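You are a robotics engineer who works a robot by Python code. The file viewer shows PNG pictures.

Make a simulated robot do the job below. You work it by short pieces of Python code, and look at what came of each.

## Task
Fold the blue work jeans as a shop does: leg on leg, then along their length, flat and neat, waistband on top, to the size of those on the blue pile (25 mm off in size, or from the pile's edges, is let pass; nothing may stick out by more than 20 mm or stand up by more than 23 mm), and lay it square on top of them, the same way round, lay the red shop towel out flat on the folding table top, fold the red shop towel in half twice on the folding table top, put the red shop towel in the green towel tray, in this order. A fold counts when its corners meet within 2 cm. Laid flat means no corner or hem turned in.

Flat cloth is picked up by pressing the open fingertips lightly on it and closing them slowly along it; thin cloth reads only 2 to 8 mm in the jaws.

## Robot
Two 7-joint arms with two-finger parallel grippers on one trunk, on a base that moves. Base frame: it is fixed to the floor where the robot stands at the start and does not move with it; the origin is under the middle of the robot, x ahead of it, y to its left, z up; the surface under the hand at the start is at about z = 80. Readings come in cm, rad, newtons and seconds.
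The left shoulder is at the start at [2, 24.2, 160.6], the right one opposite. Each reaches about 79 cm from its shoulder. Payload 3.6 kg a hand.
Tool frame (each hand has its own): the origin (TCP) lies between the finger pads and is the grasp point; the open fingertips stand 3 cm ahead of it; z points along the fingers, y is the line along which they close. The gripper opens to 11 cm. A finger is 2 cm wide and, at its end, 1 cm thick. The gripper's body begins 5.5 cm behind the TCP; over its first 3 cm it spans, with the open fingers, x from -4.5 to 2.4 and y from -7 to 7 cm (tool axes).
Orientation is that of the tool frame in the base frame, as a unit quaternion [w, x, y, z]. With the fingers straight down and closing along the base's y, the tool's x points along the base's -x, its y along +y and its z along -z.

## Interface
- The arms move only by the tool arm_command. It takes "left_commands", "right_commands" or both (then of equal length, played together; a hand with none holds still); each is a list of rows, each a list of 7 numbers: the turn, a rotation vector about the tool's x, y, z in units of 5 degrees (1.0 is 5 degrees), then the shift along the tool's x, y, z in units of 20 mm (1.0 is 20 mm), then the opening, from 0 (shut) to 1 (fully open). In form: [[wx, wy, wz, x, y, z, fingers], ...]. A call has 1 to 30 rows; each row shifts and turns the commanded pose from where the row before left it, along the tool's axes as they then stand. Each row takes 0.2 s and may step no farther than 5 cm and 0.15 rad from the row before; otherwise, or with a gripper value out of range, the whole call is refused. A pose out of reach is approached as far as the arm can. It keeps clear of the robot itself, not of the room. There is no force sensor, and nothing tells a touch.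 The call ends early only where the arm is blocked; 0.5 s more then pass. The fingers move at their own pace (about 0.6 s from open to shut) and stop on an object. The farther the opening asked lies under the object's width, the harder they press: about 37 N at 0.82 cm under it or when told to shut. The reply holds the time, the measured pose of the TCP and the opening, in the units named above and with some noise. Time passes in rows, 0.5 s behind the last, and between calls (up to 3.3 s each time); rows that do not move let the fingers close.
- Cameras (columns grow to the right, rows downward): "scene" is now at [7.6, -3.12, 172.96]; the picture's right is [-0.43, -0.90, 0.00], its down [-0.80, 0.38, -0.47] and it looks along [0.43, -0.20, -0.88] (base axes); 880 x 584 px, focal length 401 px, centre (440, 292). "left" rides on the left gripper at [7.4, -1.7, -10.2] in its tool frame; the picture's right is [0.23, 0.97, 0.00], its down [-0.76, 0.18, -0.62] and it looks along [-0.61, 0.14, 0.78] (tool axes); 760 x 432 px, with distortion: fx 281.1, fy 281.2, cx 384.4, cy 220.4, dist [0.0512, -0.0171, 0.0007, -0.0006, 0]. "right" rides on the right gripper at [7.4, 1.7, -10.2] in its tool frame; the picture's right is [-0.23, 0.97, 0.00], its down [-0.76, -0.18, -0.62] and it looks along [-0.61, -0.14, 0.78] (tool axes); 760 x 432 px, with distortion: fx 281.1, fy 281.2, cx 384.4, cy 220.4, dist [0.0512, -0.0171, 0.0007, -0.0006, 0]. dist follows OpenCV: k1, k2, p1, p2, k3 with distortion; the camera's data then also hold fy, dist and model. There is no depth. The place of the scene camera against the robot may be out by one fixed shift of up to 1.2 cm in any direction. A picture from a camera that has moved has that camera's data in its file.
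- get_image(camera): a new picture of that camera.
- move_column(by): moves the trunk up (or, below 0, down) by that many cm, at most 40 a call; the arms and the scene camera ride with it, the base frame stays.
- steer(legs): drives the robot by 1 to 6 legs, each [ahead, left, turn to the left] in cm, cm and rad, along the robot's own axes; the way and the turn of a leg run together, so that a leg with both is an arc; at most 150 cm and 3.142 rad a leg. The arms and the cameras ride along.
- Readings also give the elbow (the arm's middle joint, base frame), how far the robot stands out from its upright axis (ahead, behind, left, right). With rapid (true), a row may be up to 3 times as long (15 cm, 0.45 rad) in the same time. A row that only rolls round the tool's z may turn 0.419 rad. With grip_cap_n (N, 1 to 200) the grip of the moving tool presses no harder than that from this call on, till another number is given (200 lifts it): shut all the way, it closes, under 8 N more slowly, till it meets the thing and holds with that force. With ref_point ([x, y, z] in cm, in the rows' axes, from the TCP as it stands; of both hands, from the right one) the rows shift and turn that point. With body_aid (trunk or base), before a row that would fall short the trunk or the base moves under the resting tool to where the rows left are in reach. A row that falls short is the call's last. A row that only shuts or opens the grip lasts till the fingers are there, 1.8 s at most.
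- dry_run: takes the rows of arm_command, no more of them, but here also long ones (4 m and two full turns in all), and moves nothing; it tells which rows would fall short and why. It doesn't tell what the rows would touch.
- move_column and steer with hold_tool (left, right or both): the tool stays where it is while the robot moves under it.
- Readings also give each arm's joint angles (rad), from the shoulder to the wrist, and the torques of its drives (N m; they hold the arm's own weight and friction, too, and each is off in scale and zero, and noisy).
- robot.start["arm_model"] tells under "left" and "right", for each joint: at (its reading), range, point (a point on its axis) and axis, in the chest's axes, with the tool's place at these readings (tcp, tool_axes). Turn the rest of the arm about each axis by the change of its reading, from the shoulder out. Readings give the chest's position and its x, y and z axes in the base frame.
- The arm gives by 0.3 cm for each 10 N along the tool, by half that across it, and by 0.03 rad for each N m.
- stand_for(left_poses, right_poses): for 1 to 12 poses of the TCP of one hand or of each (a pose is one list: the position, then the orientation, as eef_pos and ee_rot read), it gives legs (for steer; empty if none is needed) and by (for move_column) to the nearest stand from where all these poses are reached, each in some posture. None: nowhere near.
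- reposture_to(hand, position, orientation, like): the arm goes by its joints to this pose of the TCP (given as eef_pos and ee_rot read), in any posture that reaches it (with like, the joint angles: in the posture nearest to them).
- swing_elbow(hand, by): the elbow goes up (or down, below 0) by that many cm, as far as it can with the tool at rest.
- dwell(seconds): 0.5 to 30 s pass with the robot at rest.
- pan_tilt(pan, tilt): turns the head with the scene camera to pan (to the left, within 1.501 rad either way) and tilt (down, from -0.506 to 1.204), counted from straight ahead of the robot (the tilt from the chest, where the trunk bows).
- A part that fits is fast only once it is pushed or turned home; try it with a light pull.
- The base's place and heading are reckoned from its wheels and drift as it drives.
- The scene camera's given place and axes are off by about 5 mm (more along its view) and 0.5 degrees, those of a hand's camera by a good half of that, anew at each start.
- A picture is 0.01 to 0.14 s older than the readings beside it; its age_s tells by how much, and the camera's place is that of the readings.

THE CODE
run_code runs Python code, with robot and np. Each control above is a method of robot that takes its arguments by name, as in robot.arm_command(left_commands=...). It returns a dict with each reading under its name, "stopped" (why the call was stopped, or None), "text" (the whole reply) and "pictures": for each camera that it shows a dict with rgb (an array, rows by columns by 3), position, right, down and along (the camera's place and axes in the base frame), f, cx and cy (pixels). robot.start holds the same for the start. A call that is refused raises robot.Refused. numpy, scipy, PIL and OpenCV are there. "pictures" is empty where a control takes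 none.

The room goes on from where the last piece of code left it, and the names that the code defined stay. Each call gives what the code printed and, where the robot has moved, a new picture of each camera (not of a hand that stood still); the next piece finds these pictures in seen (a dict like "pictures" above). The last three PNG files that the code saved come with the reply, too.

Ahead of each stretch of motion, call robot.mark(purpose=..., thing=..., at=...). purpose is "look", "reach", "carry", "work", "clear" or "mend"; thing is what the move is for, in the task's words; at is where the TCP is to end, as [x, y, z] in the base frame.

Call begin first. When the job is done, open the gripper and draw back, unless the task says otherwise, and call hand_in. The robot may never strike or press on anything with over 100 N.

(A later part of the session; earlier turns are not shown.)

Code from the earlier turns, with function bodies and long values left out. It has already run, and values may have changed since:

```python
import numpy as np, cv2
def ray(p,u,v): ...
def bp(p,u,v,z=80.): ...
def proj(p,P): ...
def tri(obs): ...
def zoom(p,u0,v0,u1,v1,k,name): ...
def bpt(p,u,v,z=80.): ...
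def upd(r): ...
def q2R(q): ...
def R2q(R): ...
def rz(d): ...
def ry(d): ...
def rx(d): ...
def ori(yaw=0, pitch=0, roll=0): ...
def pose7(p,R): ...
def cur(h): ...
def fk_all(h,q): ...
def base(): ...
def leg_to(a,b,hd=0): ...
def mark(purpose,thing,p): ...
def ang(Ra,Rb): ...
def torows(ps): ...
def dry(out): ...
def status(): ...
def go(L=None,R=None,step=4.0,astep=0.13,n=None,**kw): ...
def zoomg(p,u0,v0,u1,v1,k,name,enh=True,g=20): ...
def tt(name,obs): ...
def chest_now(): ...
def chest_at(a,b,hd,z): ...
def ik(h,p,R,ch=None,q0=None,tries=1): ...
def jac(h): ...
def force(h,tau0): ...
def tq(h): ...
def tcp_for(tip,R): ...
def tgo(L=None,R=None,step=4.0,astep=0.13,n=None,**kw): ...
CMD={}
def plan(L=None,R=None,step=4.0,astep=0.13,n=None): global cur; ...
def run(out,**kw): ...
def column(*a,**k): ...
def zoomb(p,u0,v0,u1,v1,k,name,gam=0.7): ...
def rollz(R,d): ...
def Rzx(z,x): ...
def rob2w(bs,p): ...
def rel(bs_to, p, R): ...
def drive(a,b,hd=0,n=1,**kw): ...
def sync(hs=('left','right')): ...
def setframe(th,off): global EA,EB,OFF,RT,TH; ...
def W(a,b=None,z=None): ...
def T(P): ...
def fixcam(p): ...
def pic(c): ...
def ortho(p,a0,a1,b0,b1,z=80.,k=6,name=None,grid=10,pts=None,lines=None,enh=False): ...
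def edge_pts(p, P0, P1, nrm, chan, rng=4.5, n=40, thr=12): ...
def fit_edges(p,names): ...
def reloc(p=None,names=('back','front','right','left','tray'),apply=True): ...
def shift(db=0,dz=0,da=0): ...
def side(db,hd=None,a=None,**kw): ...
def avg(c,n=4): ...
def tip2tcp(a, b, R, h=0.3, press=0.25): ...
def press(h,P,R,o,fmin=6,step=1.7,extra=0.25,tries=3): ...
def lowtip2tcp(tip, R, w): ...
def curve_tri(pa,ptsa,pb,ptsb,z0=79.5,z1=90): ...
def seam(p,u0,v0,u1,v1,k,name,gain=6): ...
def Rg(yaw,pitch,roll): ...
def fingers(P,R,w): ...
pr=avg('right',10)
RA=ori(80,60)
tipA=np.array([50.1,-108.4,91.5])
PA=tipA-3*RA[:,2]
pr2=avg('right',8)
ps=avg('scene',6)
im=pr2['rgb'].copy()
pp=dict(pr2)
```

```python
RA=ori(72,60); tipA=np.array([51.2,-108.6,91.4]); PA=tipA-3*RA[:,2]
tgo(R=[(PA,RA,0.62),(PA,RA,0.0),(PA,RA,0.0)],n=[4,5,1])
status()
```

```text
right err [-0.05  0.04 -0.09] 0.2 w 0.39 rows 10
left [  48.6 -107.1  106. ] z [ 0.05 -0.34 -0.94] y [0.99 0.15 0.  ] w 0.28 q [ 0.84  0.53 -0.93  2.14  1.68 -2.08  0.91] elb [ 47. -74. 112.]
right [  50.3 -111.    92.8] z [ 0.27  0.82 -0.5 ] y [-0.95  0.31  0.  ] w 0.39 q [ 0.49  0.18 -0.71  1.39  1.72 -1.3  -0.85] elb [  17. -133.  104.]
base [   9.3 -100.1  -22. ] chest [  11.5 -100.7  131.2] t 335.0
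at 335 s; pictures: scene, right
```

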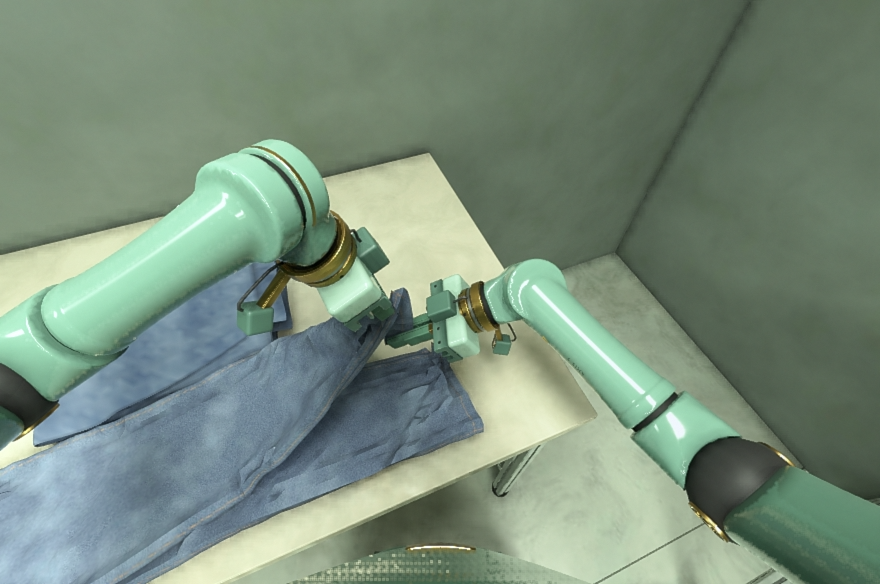

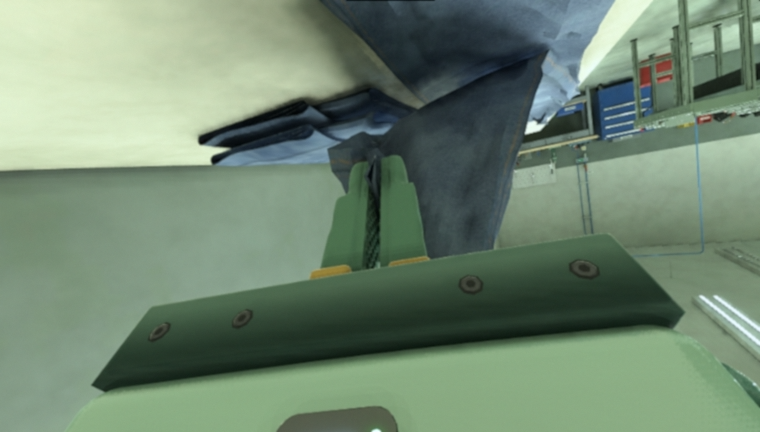

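```python
RLm=Rg(-84,18,15); RLf=Rg(-86,15,30)
RRm=rollz(ori(76,54),-45); RRf=rollz(ori(80,48),-90)
def tp(tip,R): return np.array(tip,float)-3*R[:,2]
Lw=[(tp([42.5,-109.5,98.5],RLm),RLm,0.0),(tp([38.5,-111.5,91],RLf),RLf,0.0)]
Rw=[(tp([51.5,-110.5,90.5],RRm),RRm,0.0),(tp([51,-112.5,90],RRf),RRf,0.0)]
mark('work','blue work jeans: leg on leg',Lw[-1][0])
tgo(L=Lw,R=Rw,n=[7,7])
status()
```

```text
left hand would fall short: row 11, 13, 14 (row 11: the arm would meet the robot's body; short by 0.6 cm and 0.017 rad; the last pose is in reach with the trunk moved by 5.0 cm; with body_aid the robot looks for a place from which the rows are in reach)
left [  48.6 -107.1  106. ] z [ 0.05 -0.34 -0.94] y [0.99 0.15 0.  ] w 0.28 q [ 0.84  0.53 -0.93  2.14  1.68 -2.08  0.91] elb [ 47. -74. 112.]
right [  50.3 -111.    92.8] z [ 0.27  0.82 -0.5 ] y [-0.95  0.31  0.  ] w 0.39 q [ 0.49  0.18 -0.71  1.39  1.72 -1.3  -0.85] elb [  17. -133.  104.]
base [   9.3 -100.1  -22. ] chest [  11.5 -100.7  131.2] t 335.0
Traceback (most recent call last):
  File "code121", line 7, in <module>
    tgo(L=Lw,R=Rw,n=[7,7])
    ~~~^^^^^^^^^^^^^^^^^^^
  File "code28", line 10, in tgo
    print(r['text']); status(); raise RuntimeError('dry run: out of reach; nothing moved')
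                                ^^^^^^^^^^^^^^^^^^^^^^^^^^^^^^^^^^^^^^^^^^^^^^^^^^^^^^^^^^
RuntimeError: dry run: out of reach; nothing moved
at 335 s; pictures: scene
```

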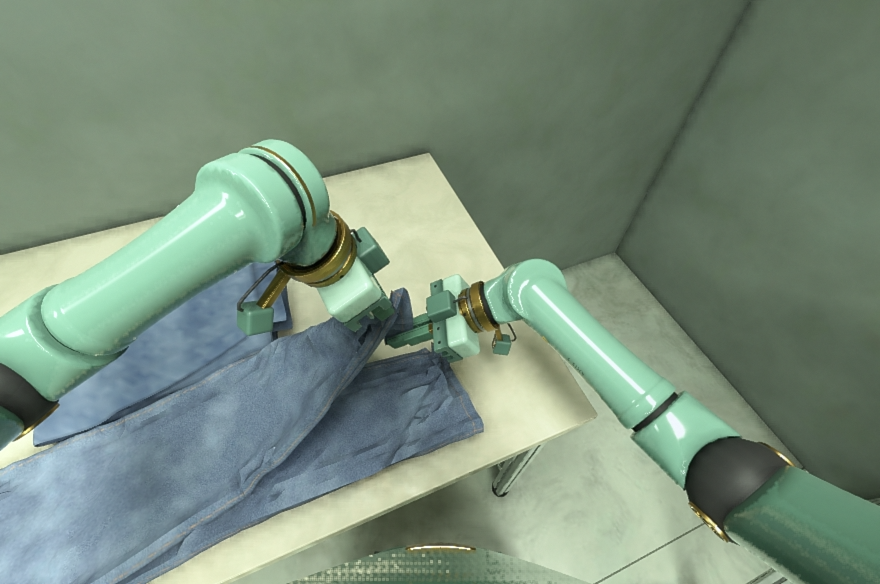

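```python
def tdry(L=None,R=None,step=4.0,astep=0.13,n=None):
    o=plan(L,R,step,astep,n); kk={}
    for h,ps_ in o.items():
        k=int(np.ceil((len(ps_)-1)/30)); idx=list(range(0,len(ps_)-1,k))+[len(ps_)-1]
        kk[h+'_commands']=torows([ps_[i] for i in idx])
    t=robot.dry_run(**kk)['text']
    return 'OK' if 'every row' in t else t[:330]
for yw,pt,rl,rl2 in [(-86,15,10,25),(-86,25,10,25),(-86,25,10,35),(-86,15,0,15),(-86,35,15,35)]:
    RLm=Rg(-84,20,rl/2); RLf=Rg(yw,pt,rl); RLe=Rg(yw,pt,rl2)
    Lw=[(tp([42.5,-109.5,98.5],RLm),RLm,0.0),(tp([38.5,-111.5,91],RLf),RLf,0.0),(tp([37.5,-114.5,82.3],RLe),RLe,0.0)]
    Rw=[(tp([51.5,-110.5,90.5],RRm),RRm,0.0),(tp([51,-112.5,90],RRf),RRf,0.0),(tp([51.5,-115,82.5],RRf),RRf,0.0)]
    print((yw,pt,rl,rl2),tdry(Lw,Rw,n=[7,7,5]))
```

```text
(-86, 15, 10, 25) OK
(-86, 25, 10, 25) OK
(-86, 25, 10, 35) OK
(-86, 15, 0, 15) OK
(-86, 35, 15, 35) OK
at 335 s; pictures: scene
```

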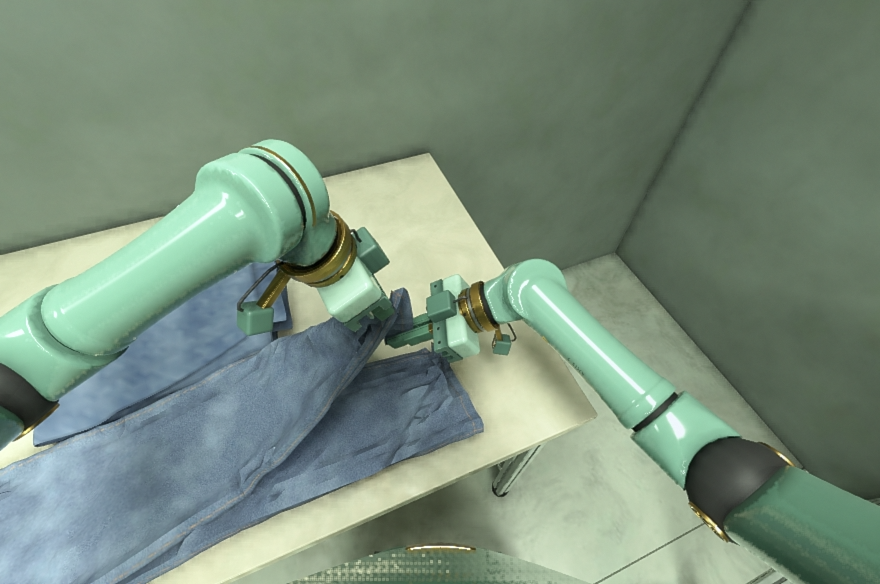

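```python
RLm=Rg(-84,16,5); RLf=Rg(-86,12,12)
Lw=[(tp([42.5,-109.5,98.5],RLm),RLm,0.0),(tp([38.5,-111.5,90],RLf),RLf,0.0)]
Rw=[(tp([51.5,-110.5,90.5],RRm),RRm,0.0),(tp([51,-112.5,89.5],RRf),RRf,0.0)]
tgo(L=Lw,R=Rw,n=[7,7])
status()
```

```text
left err [0.08 0.04 0.01] 0.4 w 0.28 rows 14
right err [-0.13  0.14  0.14] 0.6 w 0.37 rows 14
left [  37.9 -110.9   92.9] z [ 0.22 -0.19 -0.96] y [0.97 0.11 0.2 ] w 0.28 q [ 0.64  0.29 -1.35  2.04  1.11 -2.12  1.09] elb [ 41. -80. 106.]
right [  50.5 -114.6   91.6] z [ 0.14  0.73 -0.67] y [-0.12 -0.66 -0.74] w 0.37 q [ 0.6   0.18 -0.72  1.3   1.7  -1.55 -2.36] elb [  20. -134.  105.]
base [   9.3 -100.1  -22. ] chest [  11.5 -100.7  131.1] t 339.0
at 339 s; pictures: scene, right, left
```

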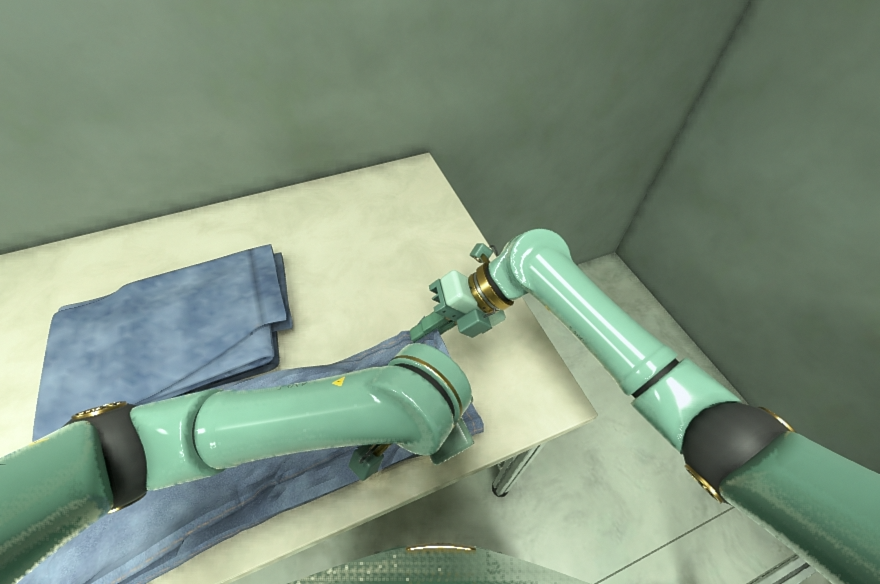

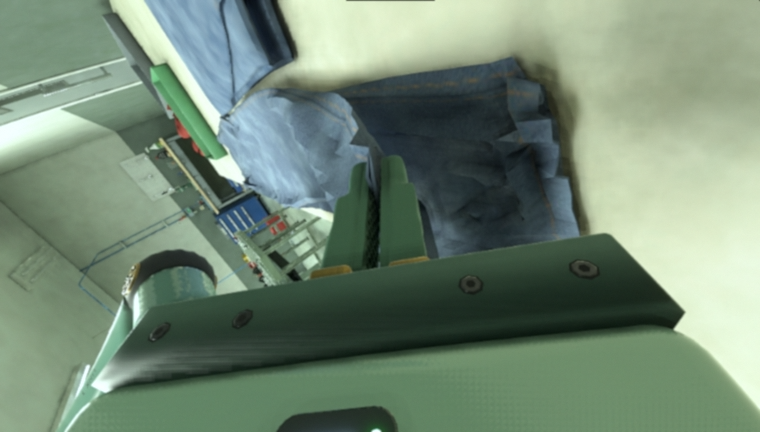

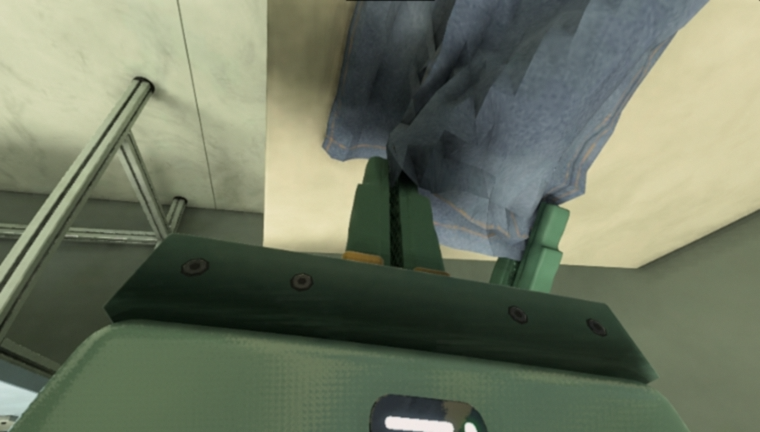

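```python
pl=avg('left',8); pr=avg('right',8); ps=avg('scene',6)
seam(pl,300,0,720,280,2.8,'z.png',8)
seam(pr,210,40,600,270,3,'z2.png',8)
seam(ps,0,320,500,584,2.4,'z3.png',8)
print('lower near corner',bpt(pl,324,148,80.8).round(1),bpt(pl,340,160,80.8).round(1),'lower far',bpt(pr,515,58,80.8).round(1),bpt(pr,545,90,80.8).round(1),bpt(pr,577,230,80.8).round(1))
```

```text
lower near corner [  36.6 -117.4   80.8] [  38.2 -118.4   80.8] lower far [  53.8 -115.1   80.8] [  51.9 -116.5   80.8] [  43.  -117.8   80.8]
at 339 s; pictures: z.png, z2.png, z3.png
```

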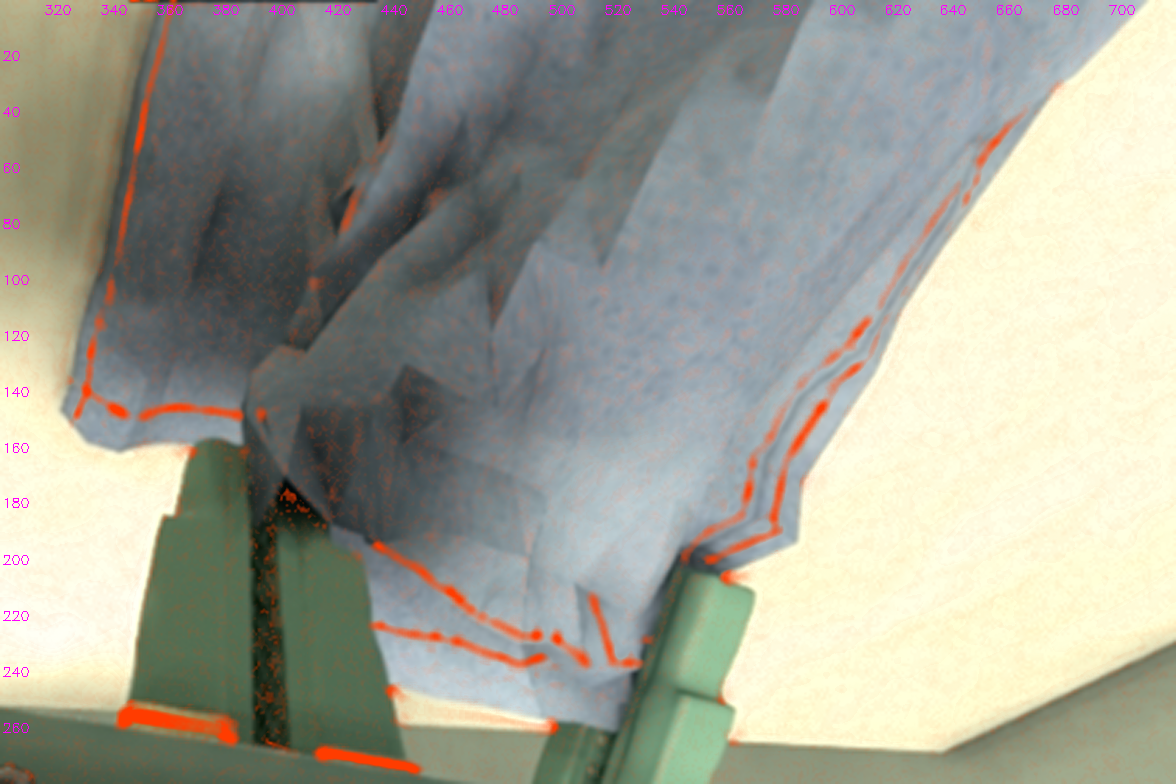

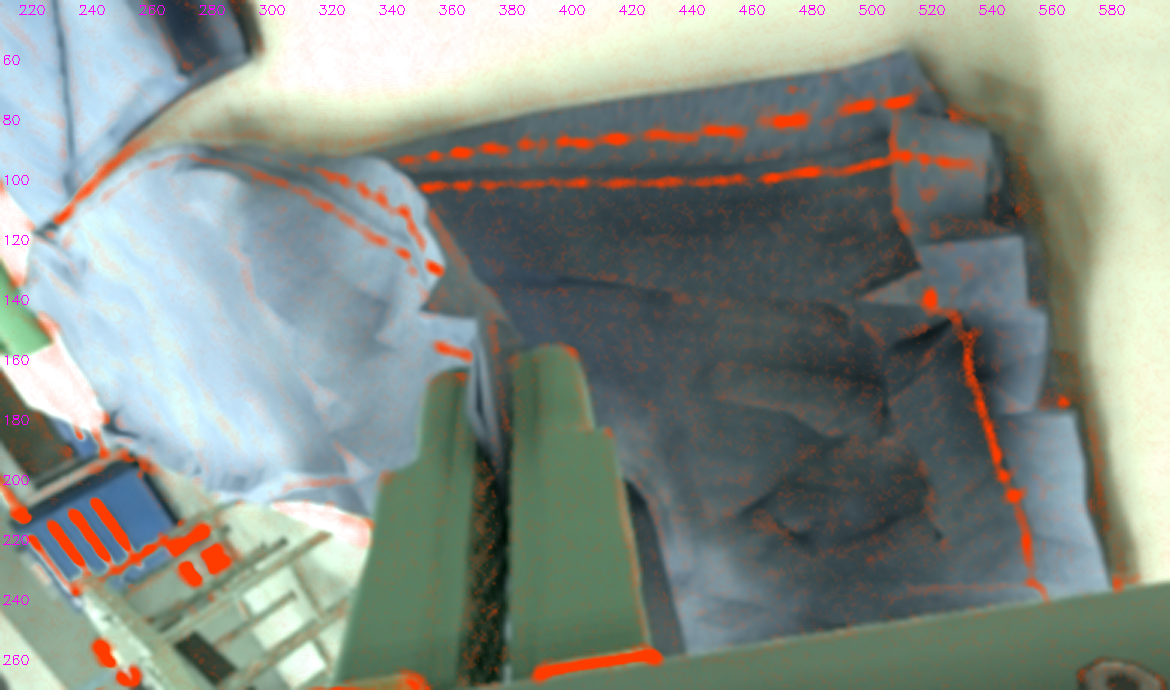

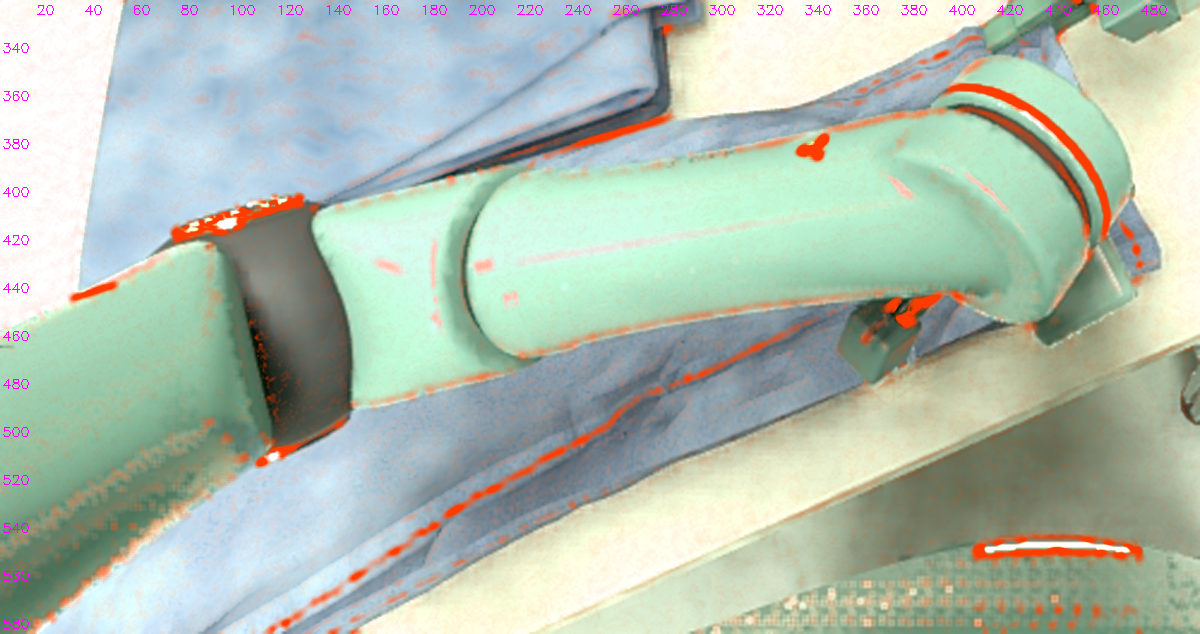

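```python
for uv in [(112,583),(180,538),(225,510),(260,484),(300,468),(340,452)]: print('upper',uv,bpt(ps,*uv,82).round(1),bpt(ps,*uv,84).round(1))
for uv in [(150,580),(230,532),(300,500),(370,475)]: print('lower',uv,bpt(ps,*uv,80.6).round(1))
for uv in [(280,369),(330,362),(370,346),(404,331)]: print('inseam',uv,bpt(ps,*uv,82).round(1),bpt(ps,*uv,85).round(1))
for uv in [(452,2),(438,50),(422,80),(411,102),(403,125)]: print('L upper',uv,bpt(pl,*uv,83).round(1),bpt(pl,*uv,85).round(1),bpt(pl,*uv,87).round(1))
tL0=tq('left'); tR0=tq('right')
```

```text
upper (112, 583) [ 35.9 -65.9  82. ] [ 35.4 -67.1  84. ]
upper (180, 538) [ 37.9 -73.9  82. ] [ 37.4 -74.9  84. ]
upper (225, 510) [ 39.2 -79.7  82. ] [ 38.6 -80.5  84. ]
upper (260, 484) [ 40.8 -84.7  82. ] [ 40.1 -85.3  84. ]
upper (300, 468) [ 40.8 -90.3  82. ] [ 40.2 -90.8  84. ]
upper (340, 452) [ 40.8 -96.3  82. ] [ 40.2 -96.6  84. ]
lower (150, 580) [ 34.8 -69.5  80.6]
lower (230, 532) [ 36.5 -79.6  80.6]
lower (300, 500) [ 36.9 -89.3  80.6]
lower (370, 475) [ 36.4 -99.5  80.6]
inseam (280, 369) [ 57.8 -90.1  82. ] [ 56.  -90.7  85. ]
inseam (330, 362) [ 56.  -98.2  82. ] [ 54.3 -98.5  85. ]
inseam (370, 346) [  56.4 -105.4   82. ] [  54.7 -105.3   85. ]
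inseam (404, 331) [  57.1 -111.9   82. ] [  55.3 -111.5   85. ]
L upper (452, 2) [  41.1 -104.9   83. ] [  40.2 -104.6   85. ] [  39.4 -104.2   87. ]
L upper (438, 50) [  41.5 -107.2   83. ] [  40.6 -106.6   85. ] [  39.7 -106.    87. ]
L upper (422, 80) [  41.3 -109.    83. ] [  40.4 -108.2   85. ] [  39.6 -107.4   87. ]
L upper (411, 102) [  41.3 -110.6   83. ] [  40.4 -109.6   85. ] [  39.5 -108.6   87. ]
L upper (403, 125) [  41.4 -112.4   83. ] [  40.5 -111.2   85. ] [  39.6 -110.    87. ]
at 339 s; pictures: none, as the robot has not moved
```

```python
RL1=Rg(-86,10,0)
Lw=[(tp([35.0,-113.3,94.5],RL1),RL1,0.0)]
Rw=[(tp([48.7,-114.5,94],RRf),RRf,0.0)]
print(tdry(Lw,Rw,n=[5]))
tgo(L=Lw,R=Rw,n=[5])
status(); print(force('left',tL0),force('right',tR0))
ps=avg('scene',4)
seam(ps,0,320,500,584,2.4,'z3.png',8)
```

```text
OK
left err [ 0.24 -0.01  0.15] 0.5 w 0.28 rows 5
right err [-0.12  0.35 -0.05] 0.1 w 0.37 rows 5
left [  35.2 -112.8   97.6] z [ 0.02 -0.18 -0.98] y [1.   0.07 0.01] w 0.28 q [ 0.73  0.2  -1.27  2.06  1.51 -2.28  1.23] elb [ 42. -83. 107.]
right [  48.2 -116.4   96. ] z [ 0.13  0.73 -0.67] y [-0.12 -0.66 -0.74] w 0.37 q [ 0.6   0.3  -0.72  1.53  1.79 -1.62 -2.2 ] elb [  18. -137.  106.]
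base [   9.3 -100.1  -22. ] chest [  11.5 -100.7  131.1] t 340.6
[3.2 4.3 1.6] [-3.3  2.1  0.3]
at 341 s; pictures: scene, right, left, z3.png
```

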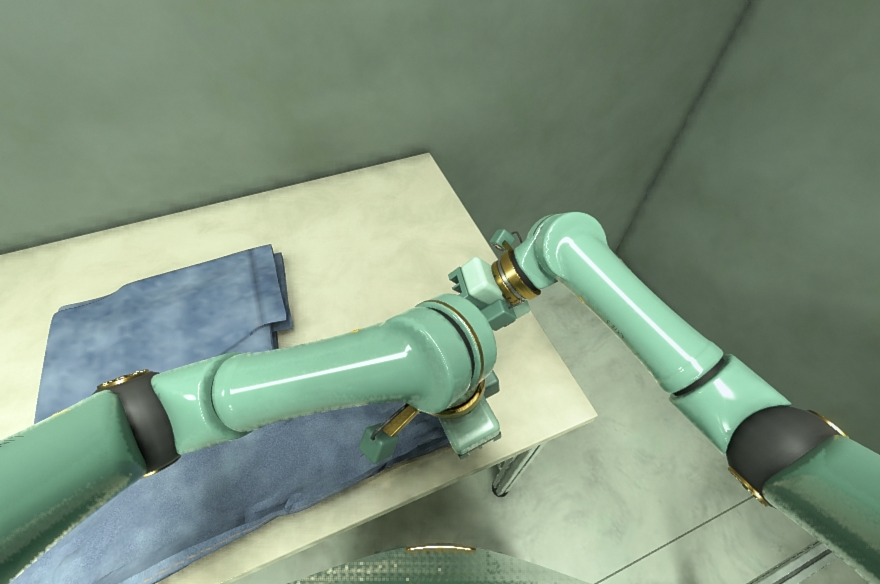

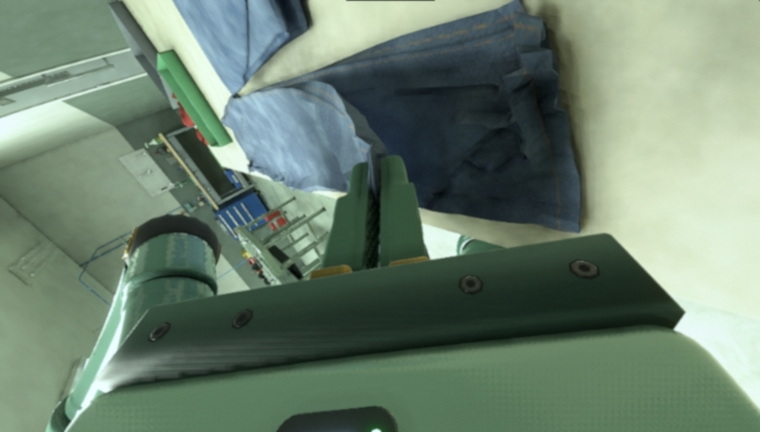

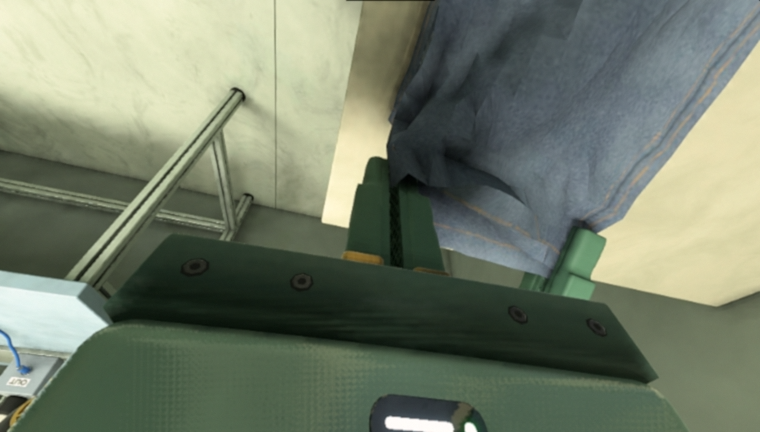

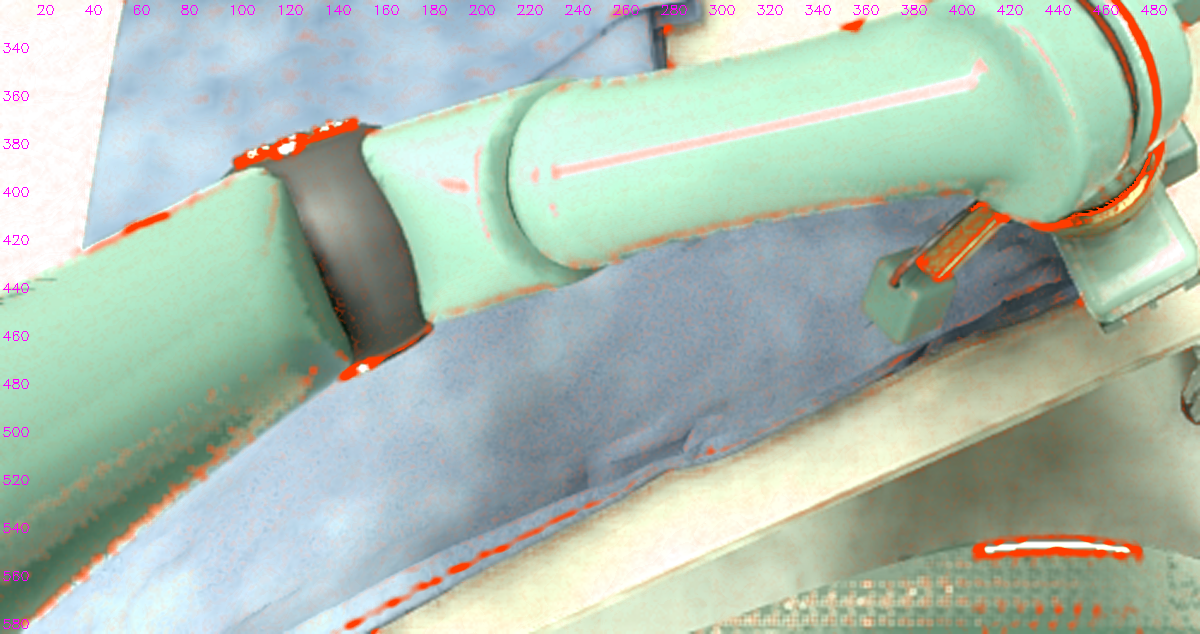

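```python
pr=avg('right',6); pl=avg('left',6)
for uv in [(580,231),(578,170),(565,95),(545,20),(520,2),(420,208),(500,221),(400,45)]: print(uv,bpt(pr,*uv,80.7).round(1))
for uv in [(145,582),(200,550),(250,528),(295,508),(370,474)]: print('upper',uv,bpt(ps,*uv,82).round(1),bpt(ps,*uv,85).round(1))
zoomb(pr,330,0,620,260,4,'z.png')
```

```text
(580, 231) [  36.7 -118.1   80.7]
(578, 170) [  42.3 -118.    80.7]
(565, 95) [  47.7 -117.3   80.7]
(545, 20) [  52.2 -116.3   80.7]
(520, 2) [  53.5 -114.9   80.7]
(420, 208) [ 35.  -98.9  80.7]
(500, 221) [  35.9 -111.    80.7]
(400, 45) [  53.9 -103.7   80.7]
upper (145, 582) [ 34.5 -69.7  82. ] [ 33.8 -71.4  85. ]
upper (200, 550) [ 35.5 -76.3  82. ] [ 34.8 -77.7  85. ]
upper (250, 528) [ 35.7 -82.7  82. ] [ 35.  -83.7  85. ]
upper (295, 508) [ 35.8 -88.8  82. ] [ 35.1 -89.5  85. ]
upper (370, 474) [ 36.2 -99.6  82. ] [ 35.5 -99.8  85. ]
at 341 s; pictures: z.png
```

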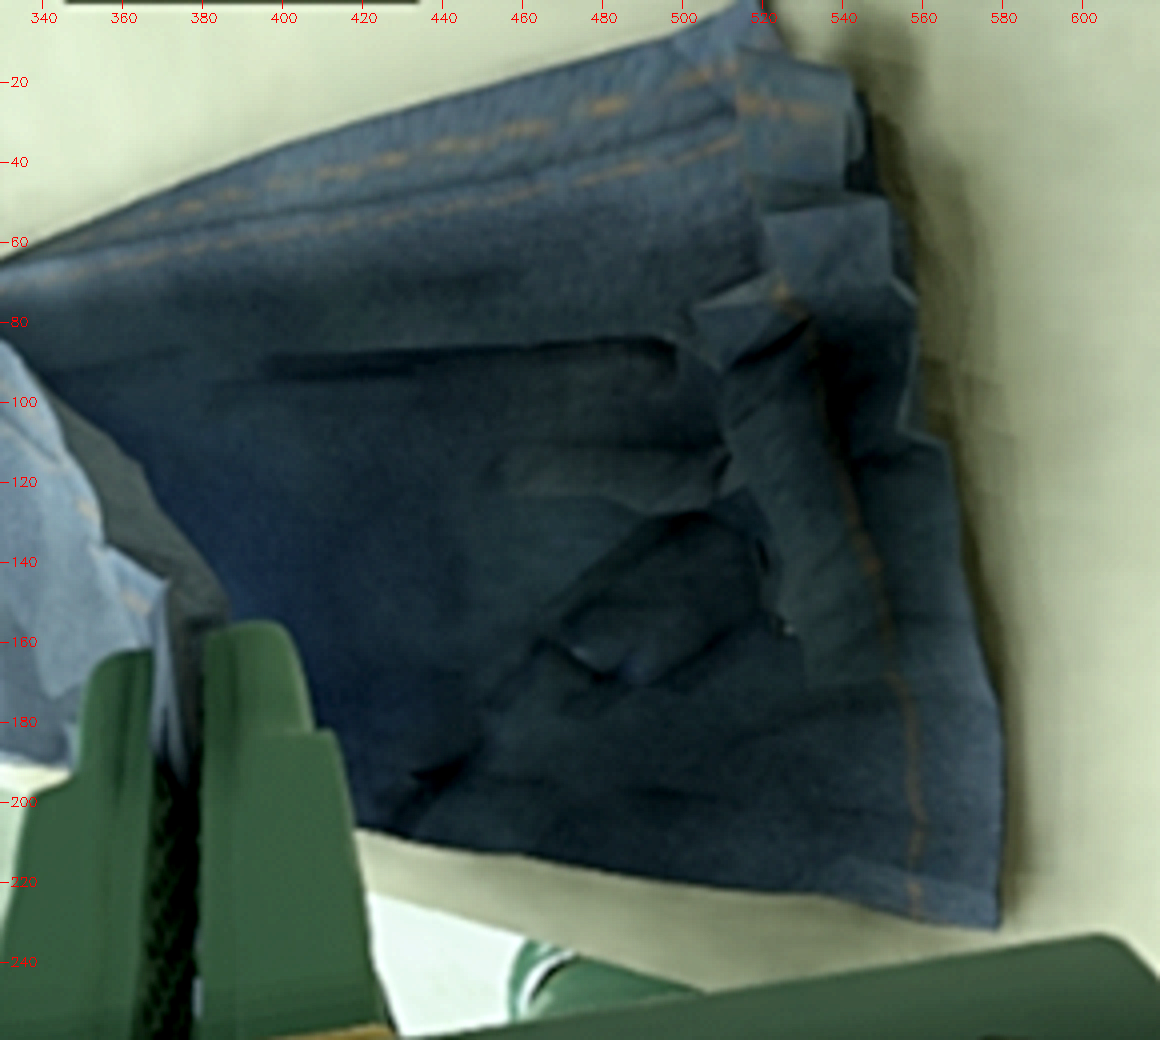

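```python
RL2=Rg(-86,8,12); RL3=Rg(-86,8,28)
Lw=[(tp([36.0,-114.4,87],RL2),RL2,0.0),(tp([37.6,-114.8,82.8],RL3),RL3,0.0)]
Rw=[(tp([49.9,-115.1,87],RRf),RRf,0.0),(tp([51.5,-115.0,83.2],RRf),RRf,0.0)]
mark('work','blue work jeans: leg on leg',Lw[-1][0])
tgo(L=Lw,R=Rw,n=[4,4])
status(); print(force('left',tL0),force('right',tR0))
```

```text
left err [0.21 0.04 0.18] 0.2 w 0.28 rows 8
right err [0.02 0.11 0.08] 0.1 w 0.37 rows 8
left [  36.4 -114.5   85.6] z [ 0.48 -0.09 -0.87] y [0.88 0.13 0.46] w 0.28 q [ 0.61  0.07 -1.58  1.67  0.76 -2.09  1.18] elb [ 37. -86. 104.]
right [  51.1 -117.1   85.3] z [ 0.13  0.73 -0.67] y [-0.12 -0.66 -0.74] w 0.37 q [ 0.61  0.12 -0.68  0.99  1.71 -1.49 -2.66] elb [  21. -133.  106.]
base [   9.3 -100.1  -22. ] chest [  11.6 -100.7  131. ] t 343.0
[7.1 4.9 4. ] [-1.4  0.  -0.6]
at 343 s; pictures: scene, right, left
```

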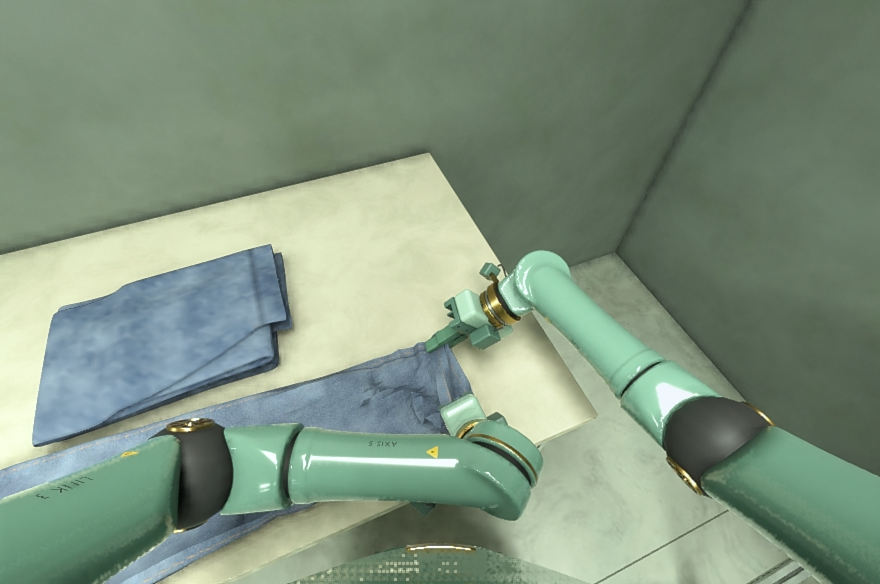

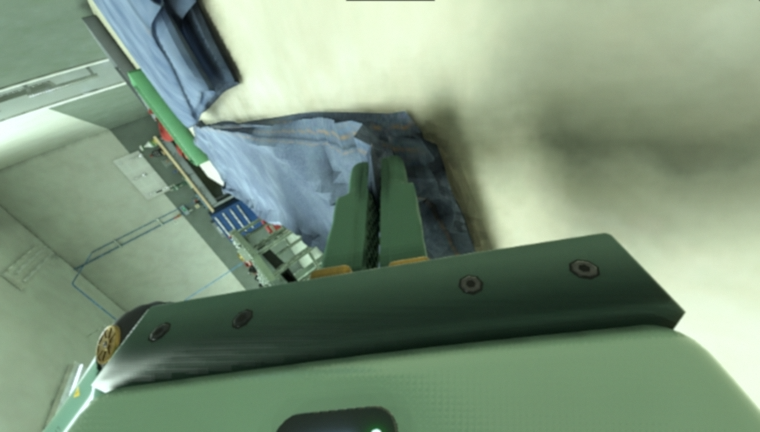

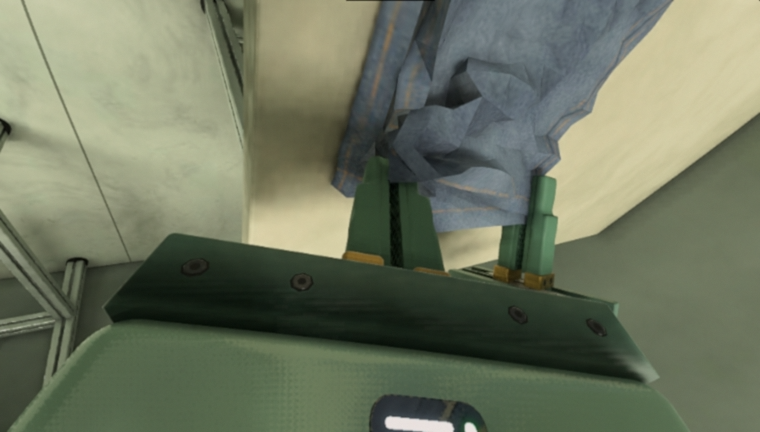

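```python
pl=avg('left',8); pr=avg('right',8); ps=avg('scene',8)
seam(pl,310,0,660,250,3.4,'z.png',6)
zoomb(pr,180,80,500,270,3.6,'z2.png')
zoomb(ps,300,320,500,450,6,'z3.png')
```

```text
Traceback (most recent call last):
  File "code129", line 3, in <module>
    zoomb(pr,180,80,500,270,3.6,'z2.png')
    ~~~~~^^^^^^^^^^^^^^^^^^^^^^^^^^^^^^^^
  File "code36", line 5, in zoomb
    q=dict(p); q['rgb']=(255*(p['rgb']/255.)**gam*0.8).astype(np.uint8); zoomg(q,u0,v0,u1,v1,k,name)
                                                                         ~~~~~^^^^^^^^^^^^^^^^^^^^^^
  File "code10", line 5, in zoomg
    im=np.array(Image.fromarray(p['rgb']).crop((u0,v0,u1,v1)).resize(((u1-u0)*k,(v1-v0)*k),Image.BICUBIC)).astype(float)
                ~~~~~~~~~~~~~~~~~~~~~~~~~~~~~~~~~~~~~~~~~~~~~~~~~~~~^^^^^^^^^^^^^^^^^^^^^^^^^^^^^^^^^^^^^
TypeError: 'float' object cannot be interpreted as an integer
at 343 s; pictures: z.png
```

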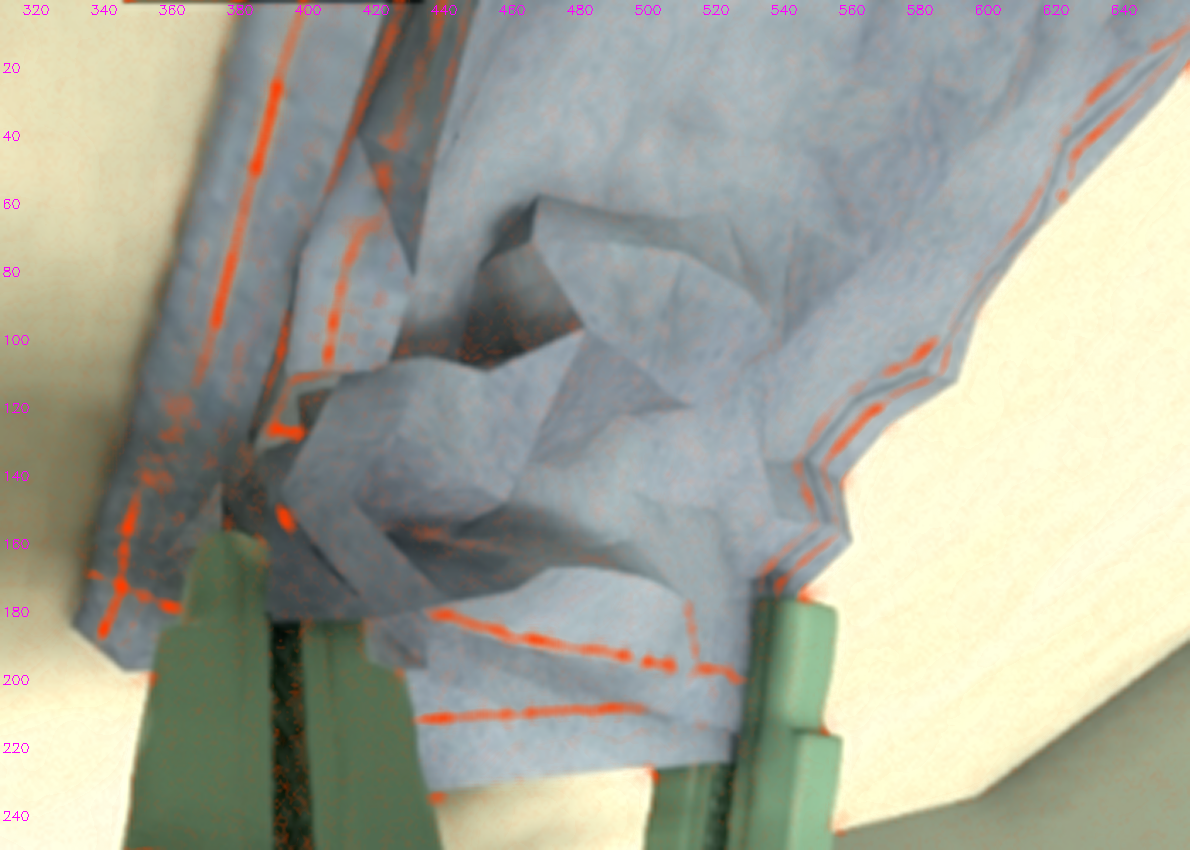

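```python
def Rlean(xdir,la,lb):
    # vertical tool, camera side xdir (deg in table frame), fingers leaned by la toward +a and lb toward +b
    R=ori(xdir+180,0); return rx(lb)@ry(-la)@R
print(Rlean(180,15,10)[:,2].round(2),Rlean(180,15,10)[:,0].round(2),Rlean(0,10,10)[:,0].round(2))
PLc,RLc=CMD['left']; PRc,RRc=CMD['right']
for (xl,la),(xr,lr) in [((180,10),(0,8)),((180,0),(0,8)),((170,15),(-10,10)),((165,5),(-15,12))]:
    RLn=Rlean(xl,la,10); RRn=Rlean(xr,lr,10)
    Lw=[(PLc-4*RLc[:,2],RLc,0.3),(tp([39,-116.5,88],RLn),RLn,0.45),(tp([39,-116.5,80.4],RLn),RLn,0.45),(tp([39,-112,92],RLn),RLn,0.)]
    Rw=[(PRc-5*RRc[:,2],RRc,0.3),(tp([50.5,-116.5,88],RRn),RRn,0.45),(tp([50.5,-116.5,80.4],RRn),RRn,0.45),(tp([50.5,-112,92],RRn),RRn,0.)]
    print(xl,la,xr,lr,tdry(Lw,Rw,n=[3,13,4,4]))
    print('   ',ik('left',Lw[2][0],RLn),ik('right',Rw[2][0],RRn))
```

```text
[ 0.26  0.17 -0.95] [-0.97  0.04 -0.25] [ 0.98 -0.03  0.17]
180 10 0 8 OK
    (0.0, array([ 0.41, -0.22, -1.01,  1.25,  0.75, -2.19,  2.14])) (0.0, array([ 0.62,  0.1 , -0.94,  1.25,  1.07, -1.6 , -2.23]))
180 0 0 8 left hand would fall short: row 15, 16 (row 15: the arm would meet the other arm; short by 0.3 cm and 0.087 rad; another posture of the arm reaches the last pose; with body_aid the robot looks for a place from which the rows are in reach)
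    (0.0, array([ 0.49, -0.2 , -0.98,  1.18,  0.98, -2.2 ,  2.13])) (0.0, array([ 0.62,  0.1 , -0.94,  1.25,  1.07, -1.6 , -2.23]))
170 15 -10 10 OK
    (0.0, array([ 0.42, -0.2 , -1.1 ,  1.26,  0.72, -2.18,  2.02])) (0.0, array([ 0.57,  0.1 , -0.89,  1.29,  1.01, -1.59, -2.07]))
165 5 -15 12 left hand would fall short: row 16 (row 16: the arm would meet the other arm; short by 0.4 cm and 0.087 rad; another posture of the arm reaches the last pose; with body_aid the robot looks for a place from which the rows are in reach)
    (0.0, array([ 0.5 , -0.18, -1.07,  1.22,  0.96, -2.18,  1.93])) (0.0, array([ 0.54,  0.1 , -0.86,  1.32,  0.96, -1.57, -2.  ]))
at 343 s; pictures: scene
```

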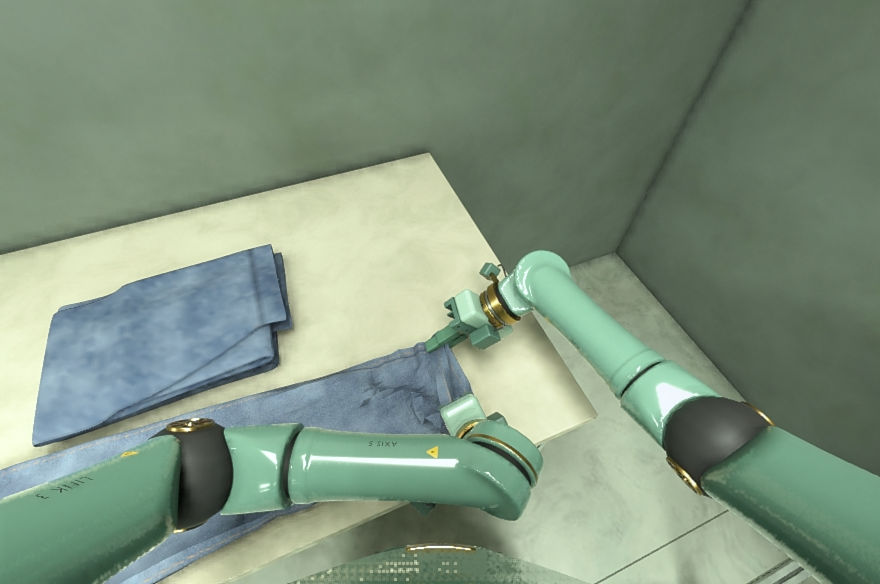

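```python
PR1=PRc+[0.4,-1.6,-0.5]; PL1=PLc+[-0.6,0,-0.5]
tgo(L=[(PL1,RLc,0.0)],R=[(PR1,RRc,0.0)],n=[3])
print(force('left',tL0),force('right',tR0))
RLn=Rlean(170,15,10); RRn=Rlean(-10,10,10)
Lw=[(PL1,RLc,0.2),(PL1-4.5*RLc[:,2],RLc,0.25),(tp([38.5,-117,89],RLn),RLn,0.5)]
Rw=[(PR1,RRc,0.2),(PR1-5*RRc[:,2],RRc,0.22),(tp([51,-118,89],RRn),RRn,0.5)]
mark('clear','blue work jeans',Lw[-1][0])
tgo(L=Lw,R=Rw,n=[3,3,12])
status()
```

```text
left err [ 0.41 -0.15  0.14] 0.5 w 0.28 rows 3
right err [-0.07  0.21 -0.12] 0.2 w 0.41 rows 3
[10.9  1.3  1.7] [-7.8  1.5  0.3]
left err [ 0.26 -0.02  0.1 ] 0.3 w 5.48 rows 18
right err [-0.08  0.2  -0.18] 0.3 w 5.49 rows 18
left [  38.  -117.5   92. ] z [ 0.25  0.17 -0.95] y [0.17 0.96 0.22] w 5.48 q [ 0.93 -0.1  -1.56  1.5   1.57 -2.35  2.62] elb [ 42. -93. 111.]
right [  50.4 -118.3   91.7] z [ 0.17  0.17 -0.97] y [-0.17 -0.96 -0.2 ] w 5.49 q [ 0.71  0.2  -0.96  1.52  1.26 -1.82 -1.82] elb [  22. -135.  108.]
base [   9.3 -100.1  -22. ] chest [  11.7 -100.8  131.1] t 354.5
at 354 s; pictures: scene, right, left
```

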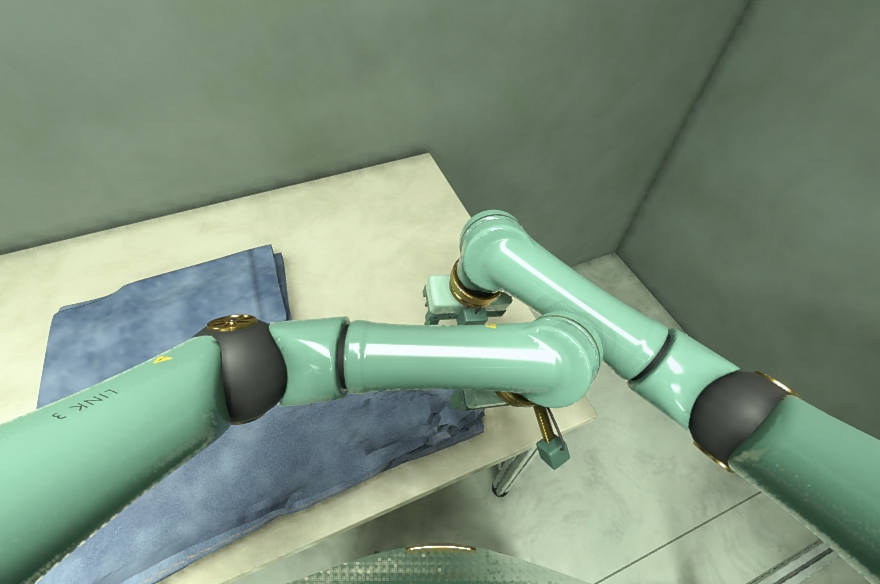

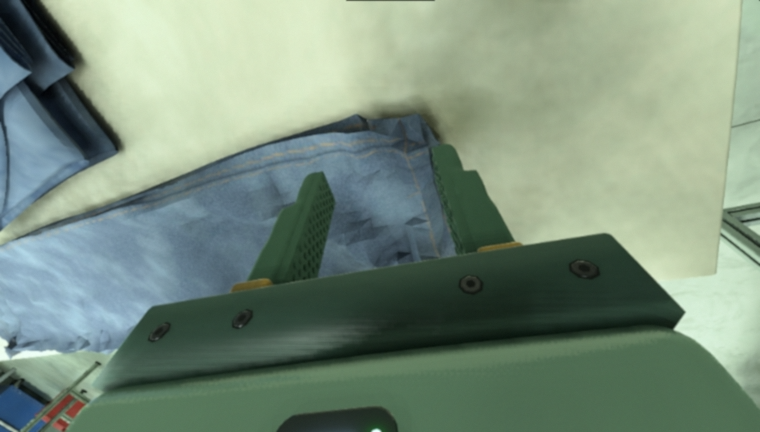

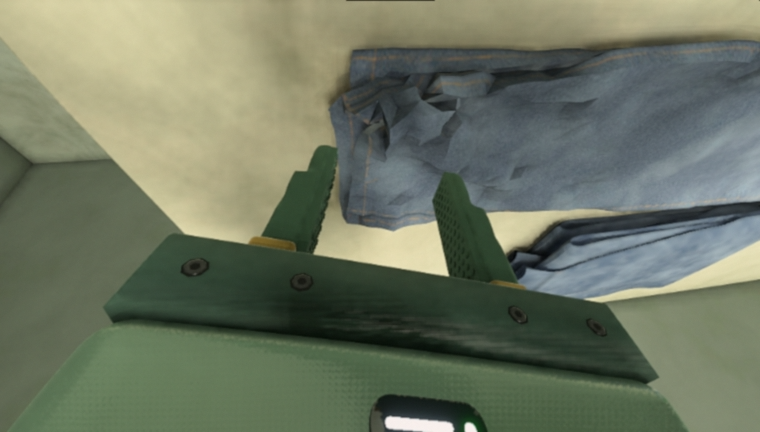

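```python
pl=avg('left',8); pr=avg('right',8); ps=avg('scene',8)
ortho(pl,30,60,-124,-88,z=81.3,k=30,name='o1.png',grid=5,enh=True)
ortho(pr,30,60,-124,-88,z=81.3,k=30,name='o2.png',grid=5,enh=True)
seam(pl,310,30,560,240,4.5,'z.png',5)
```

```text
at 354 s; pictures: o1.png, o2.png, z.png
```

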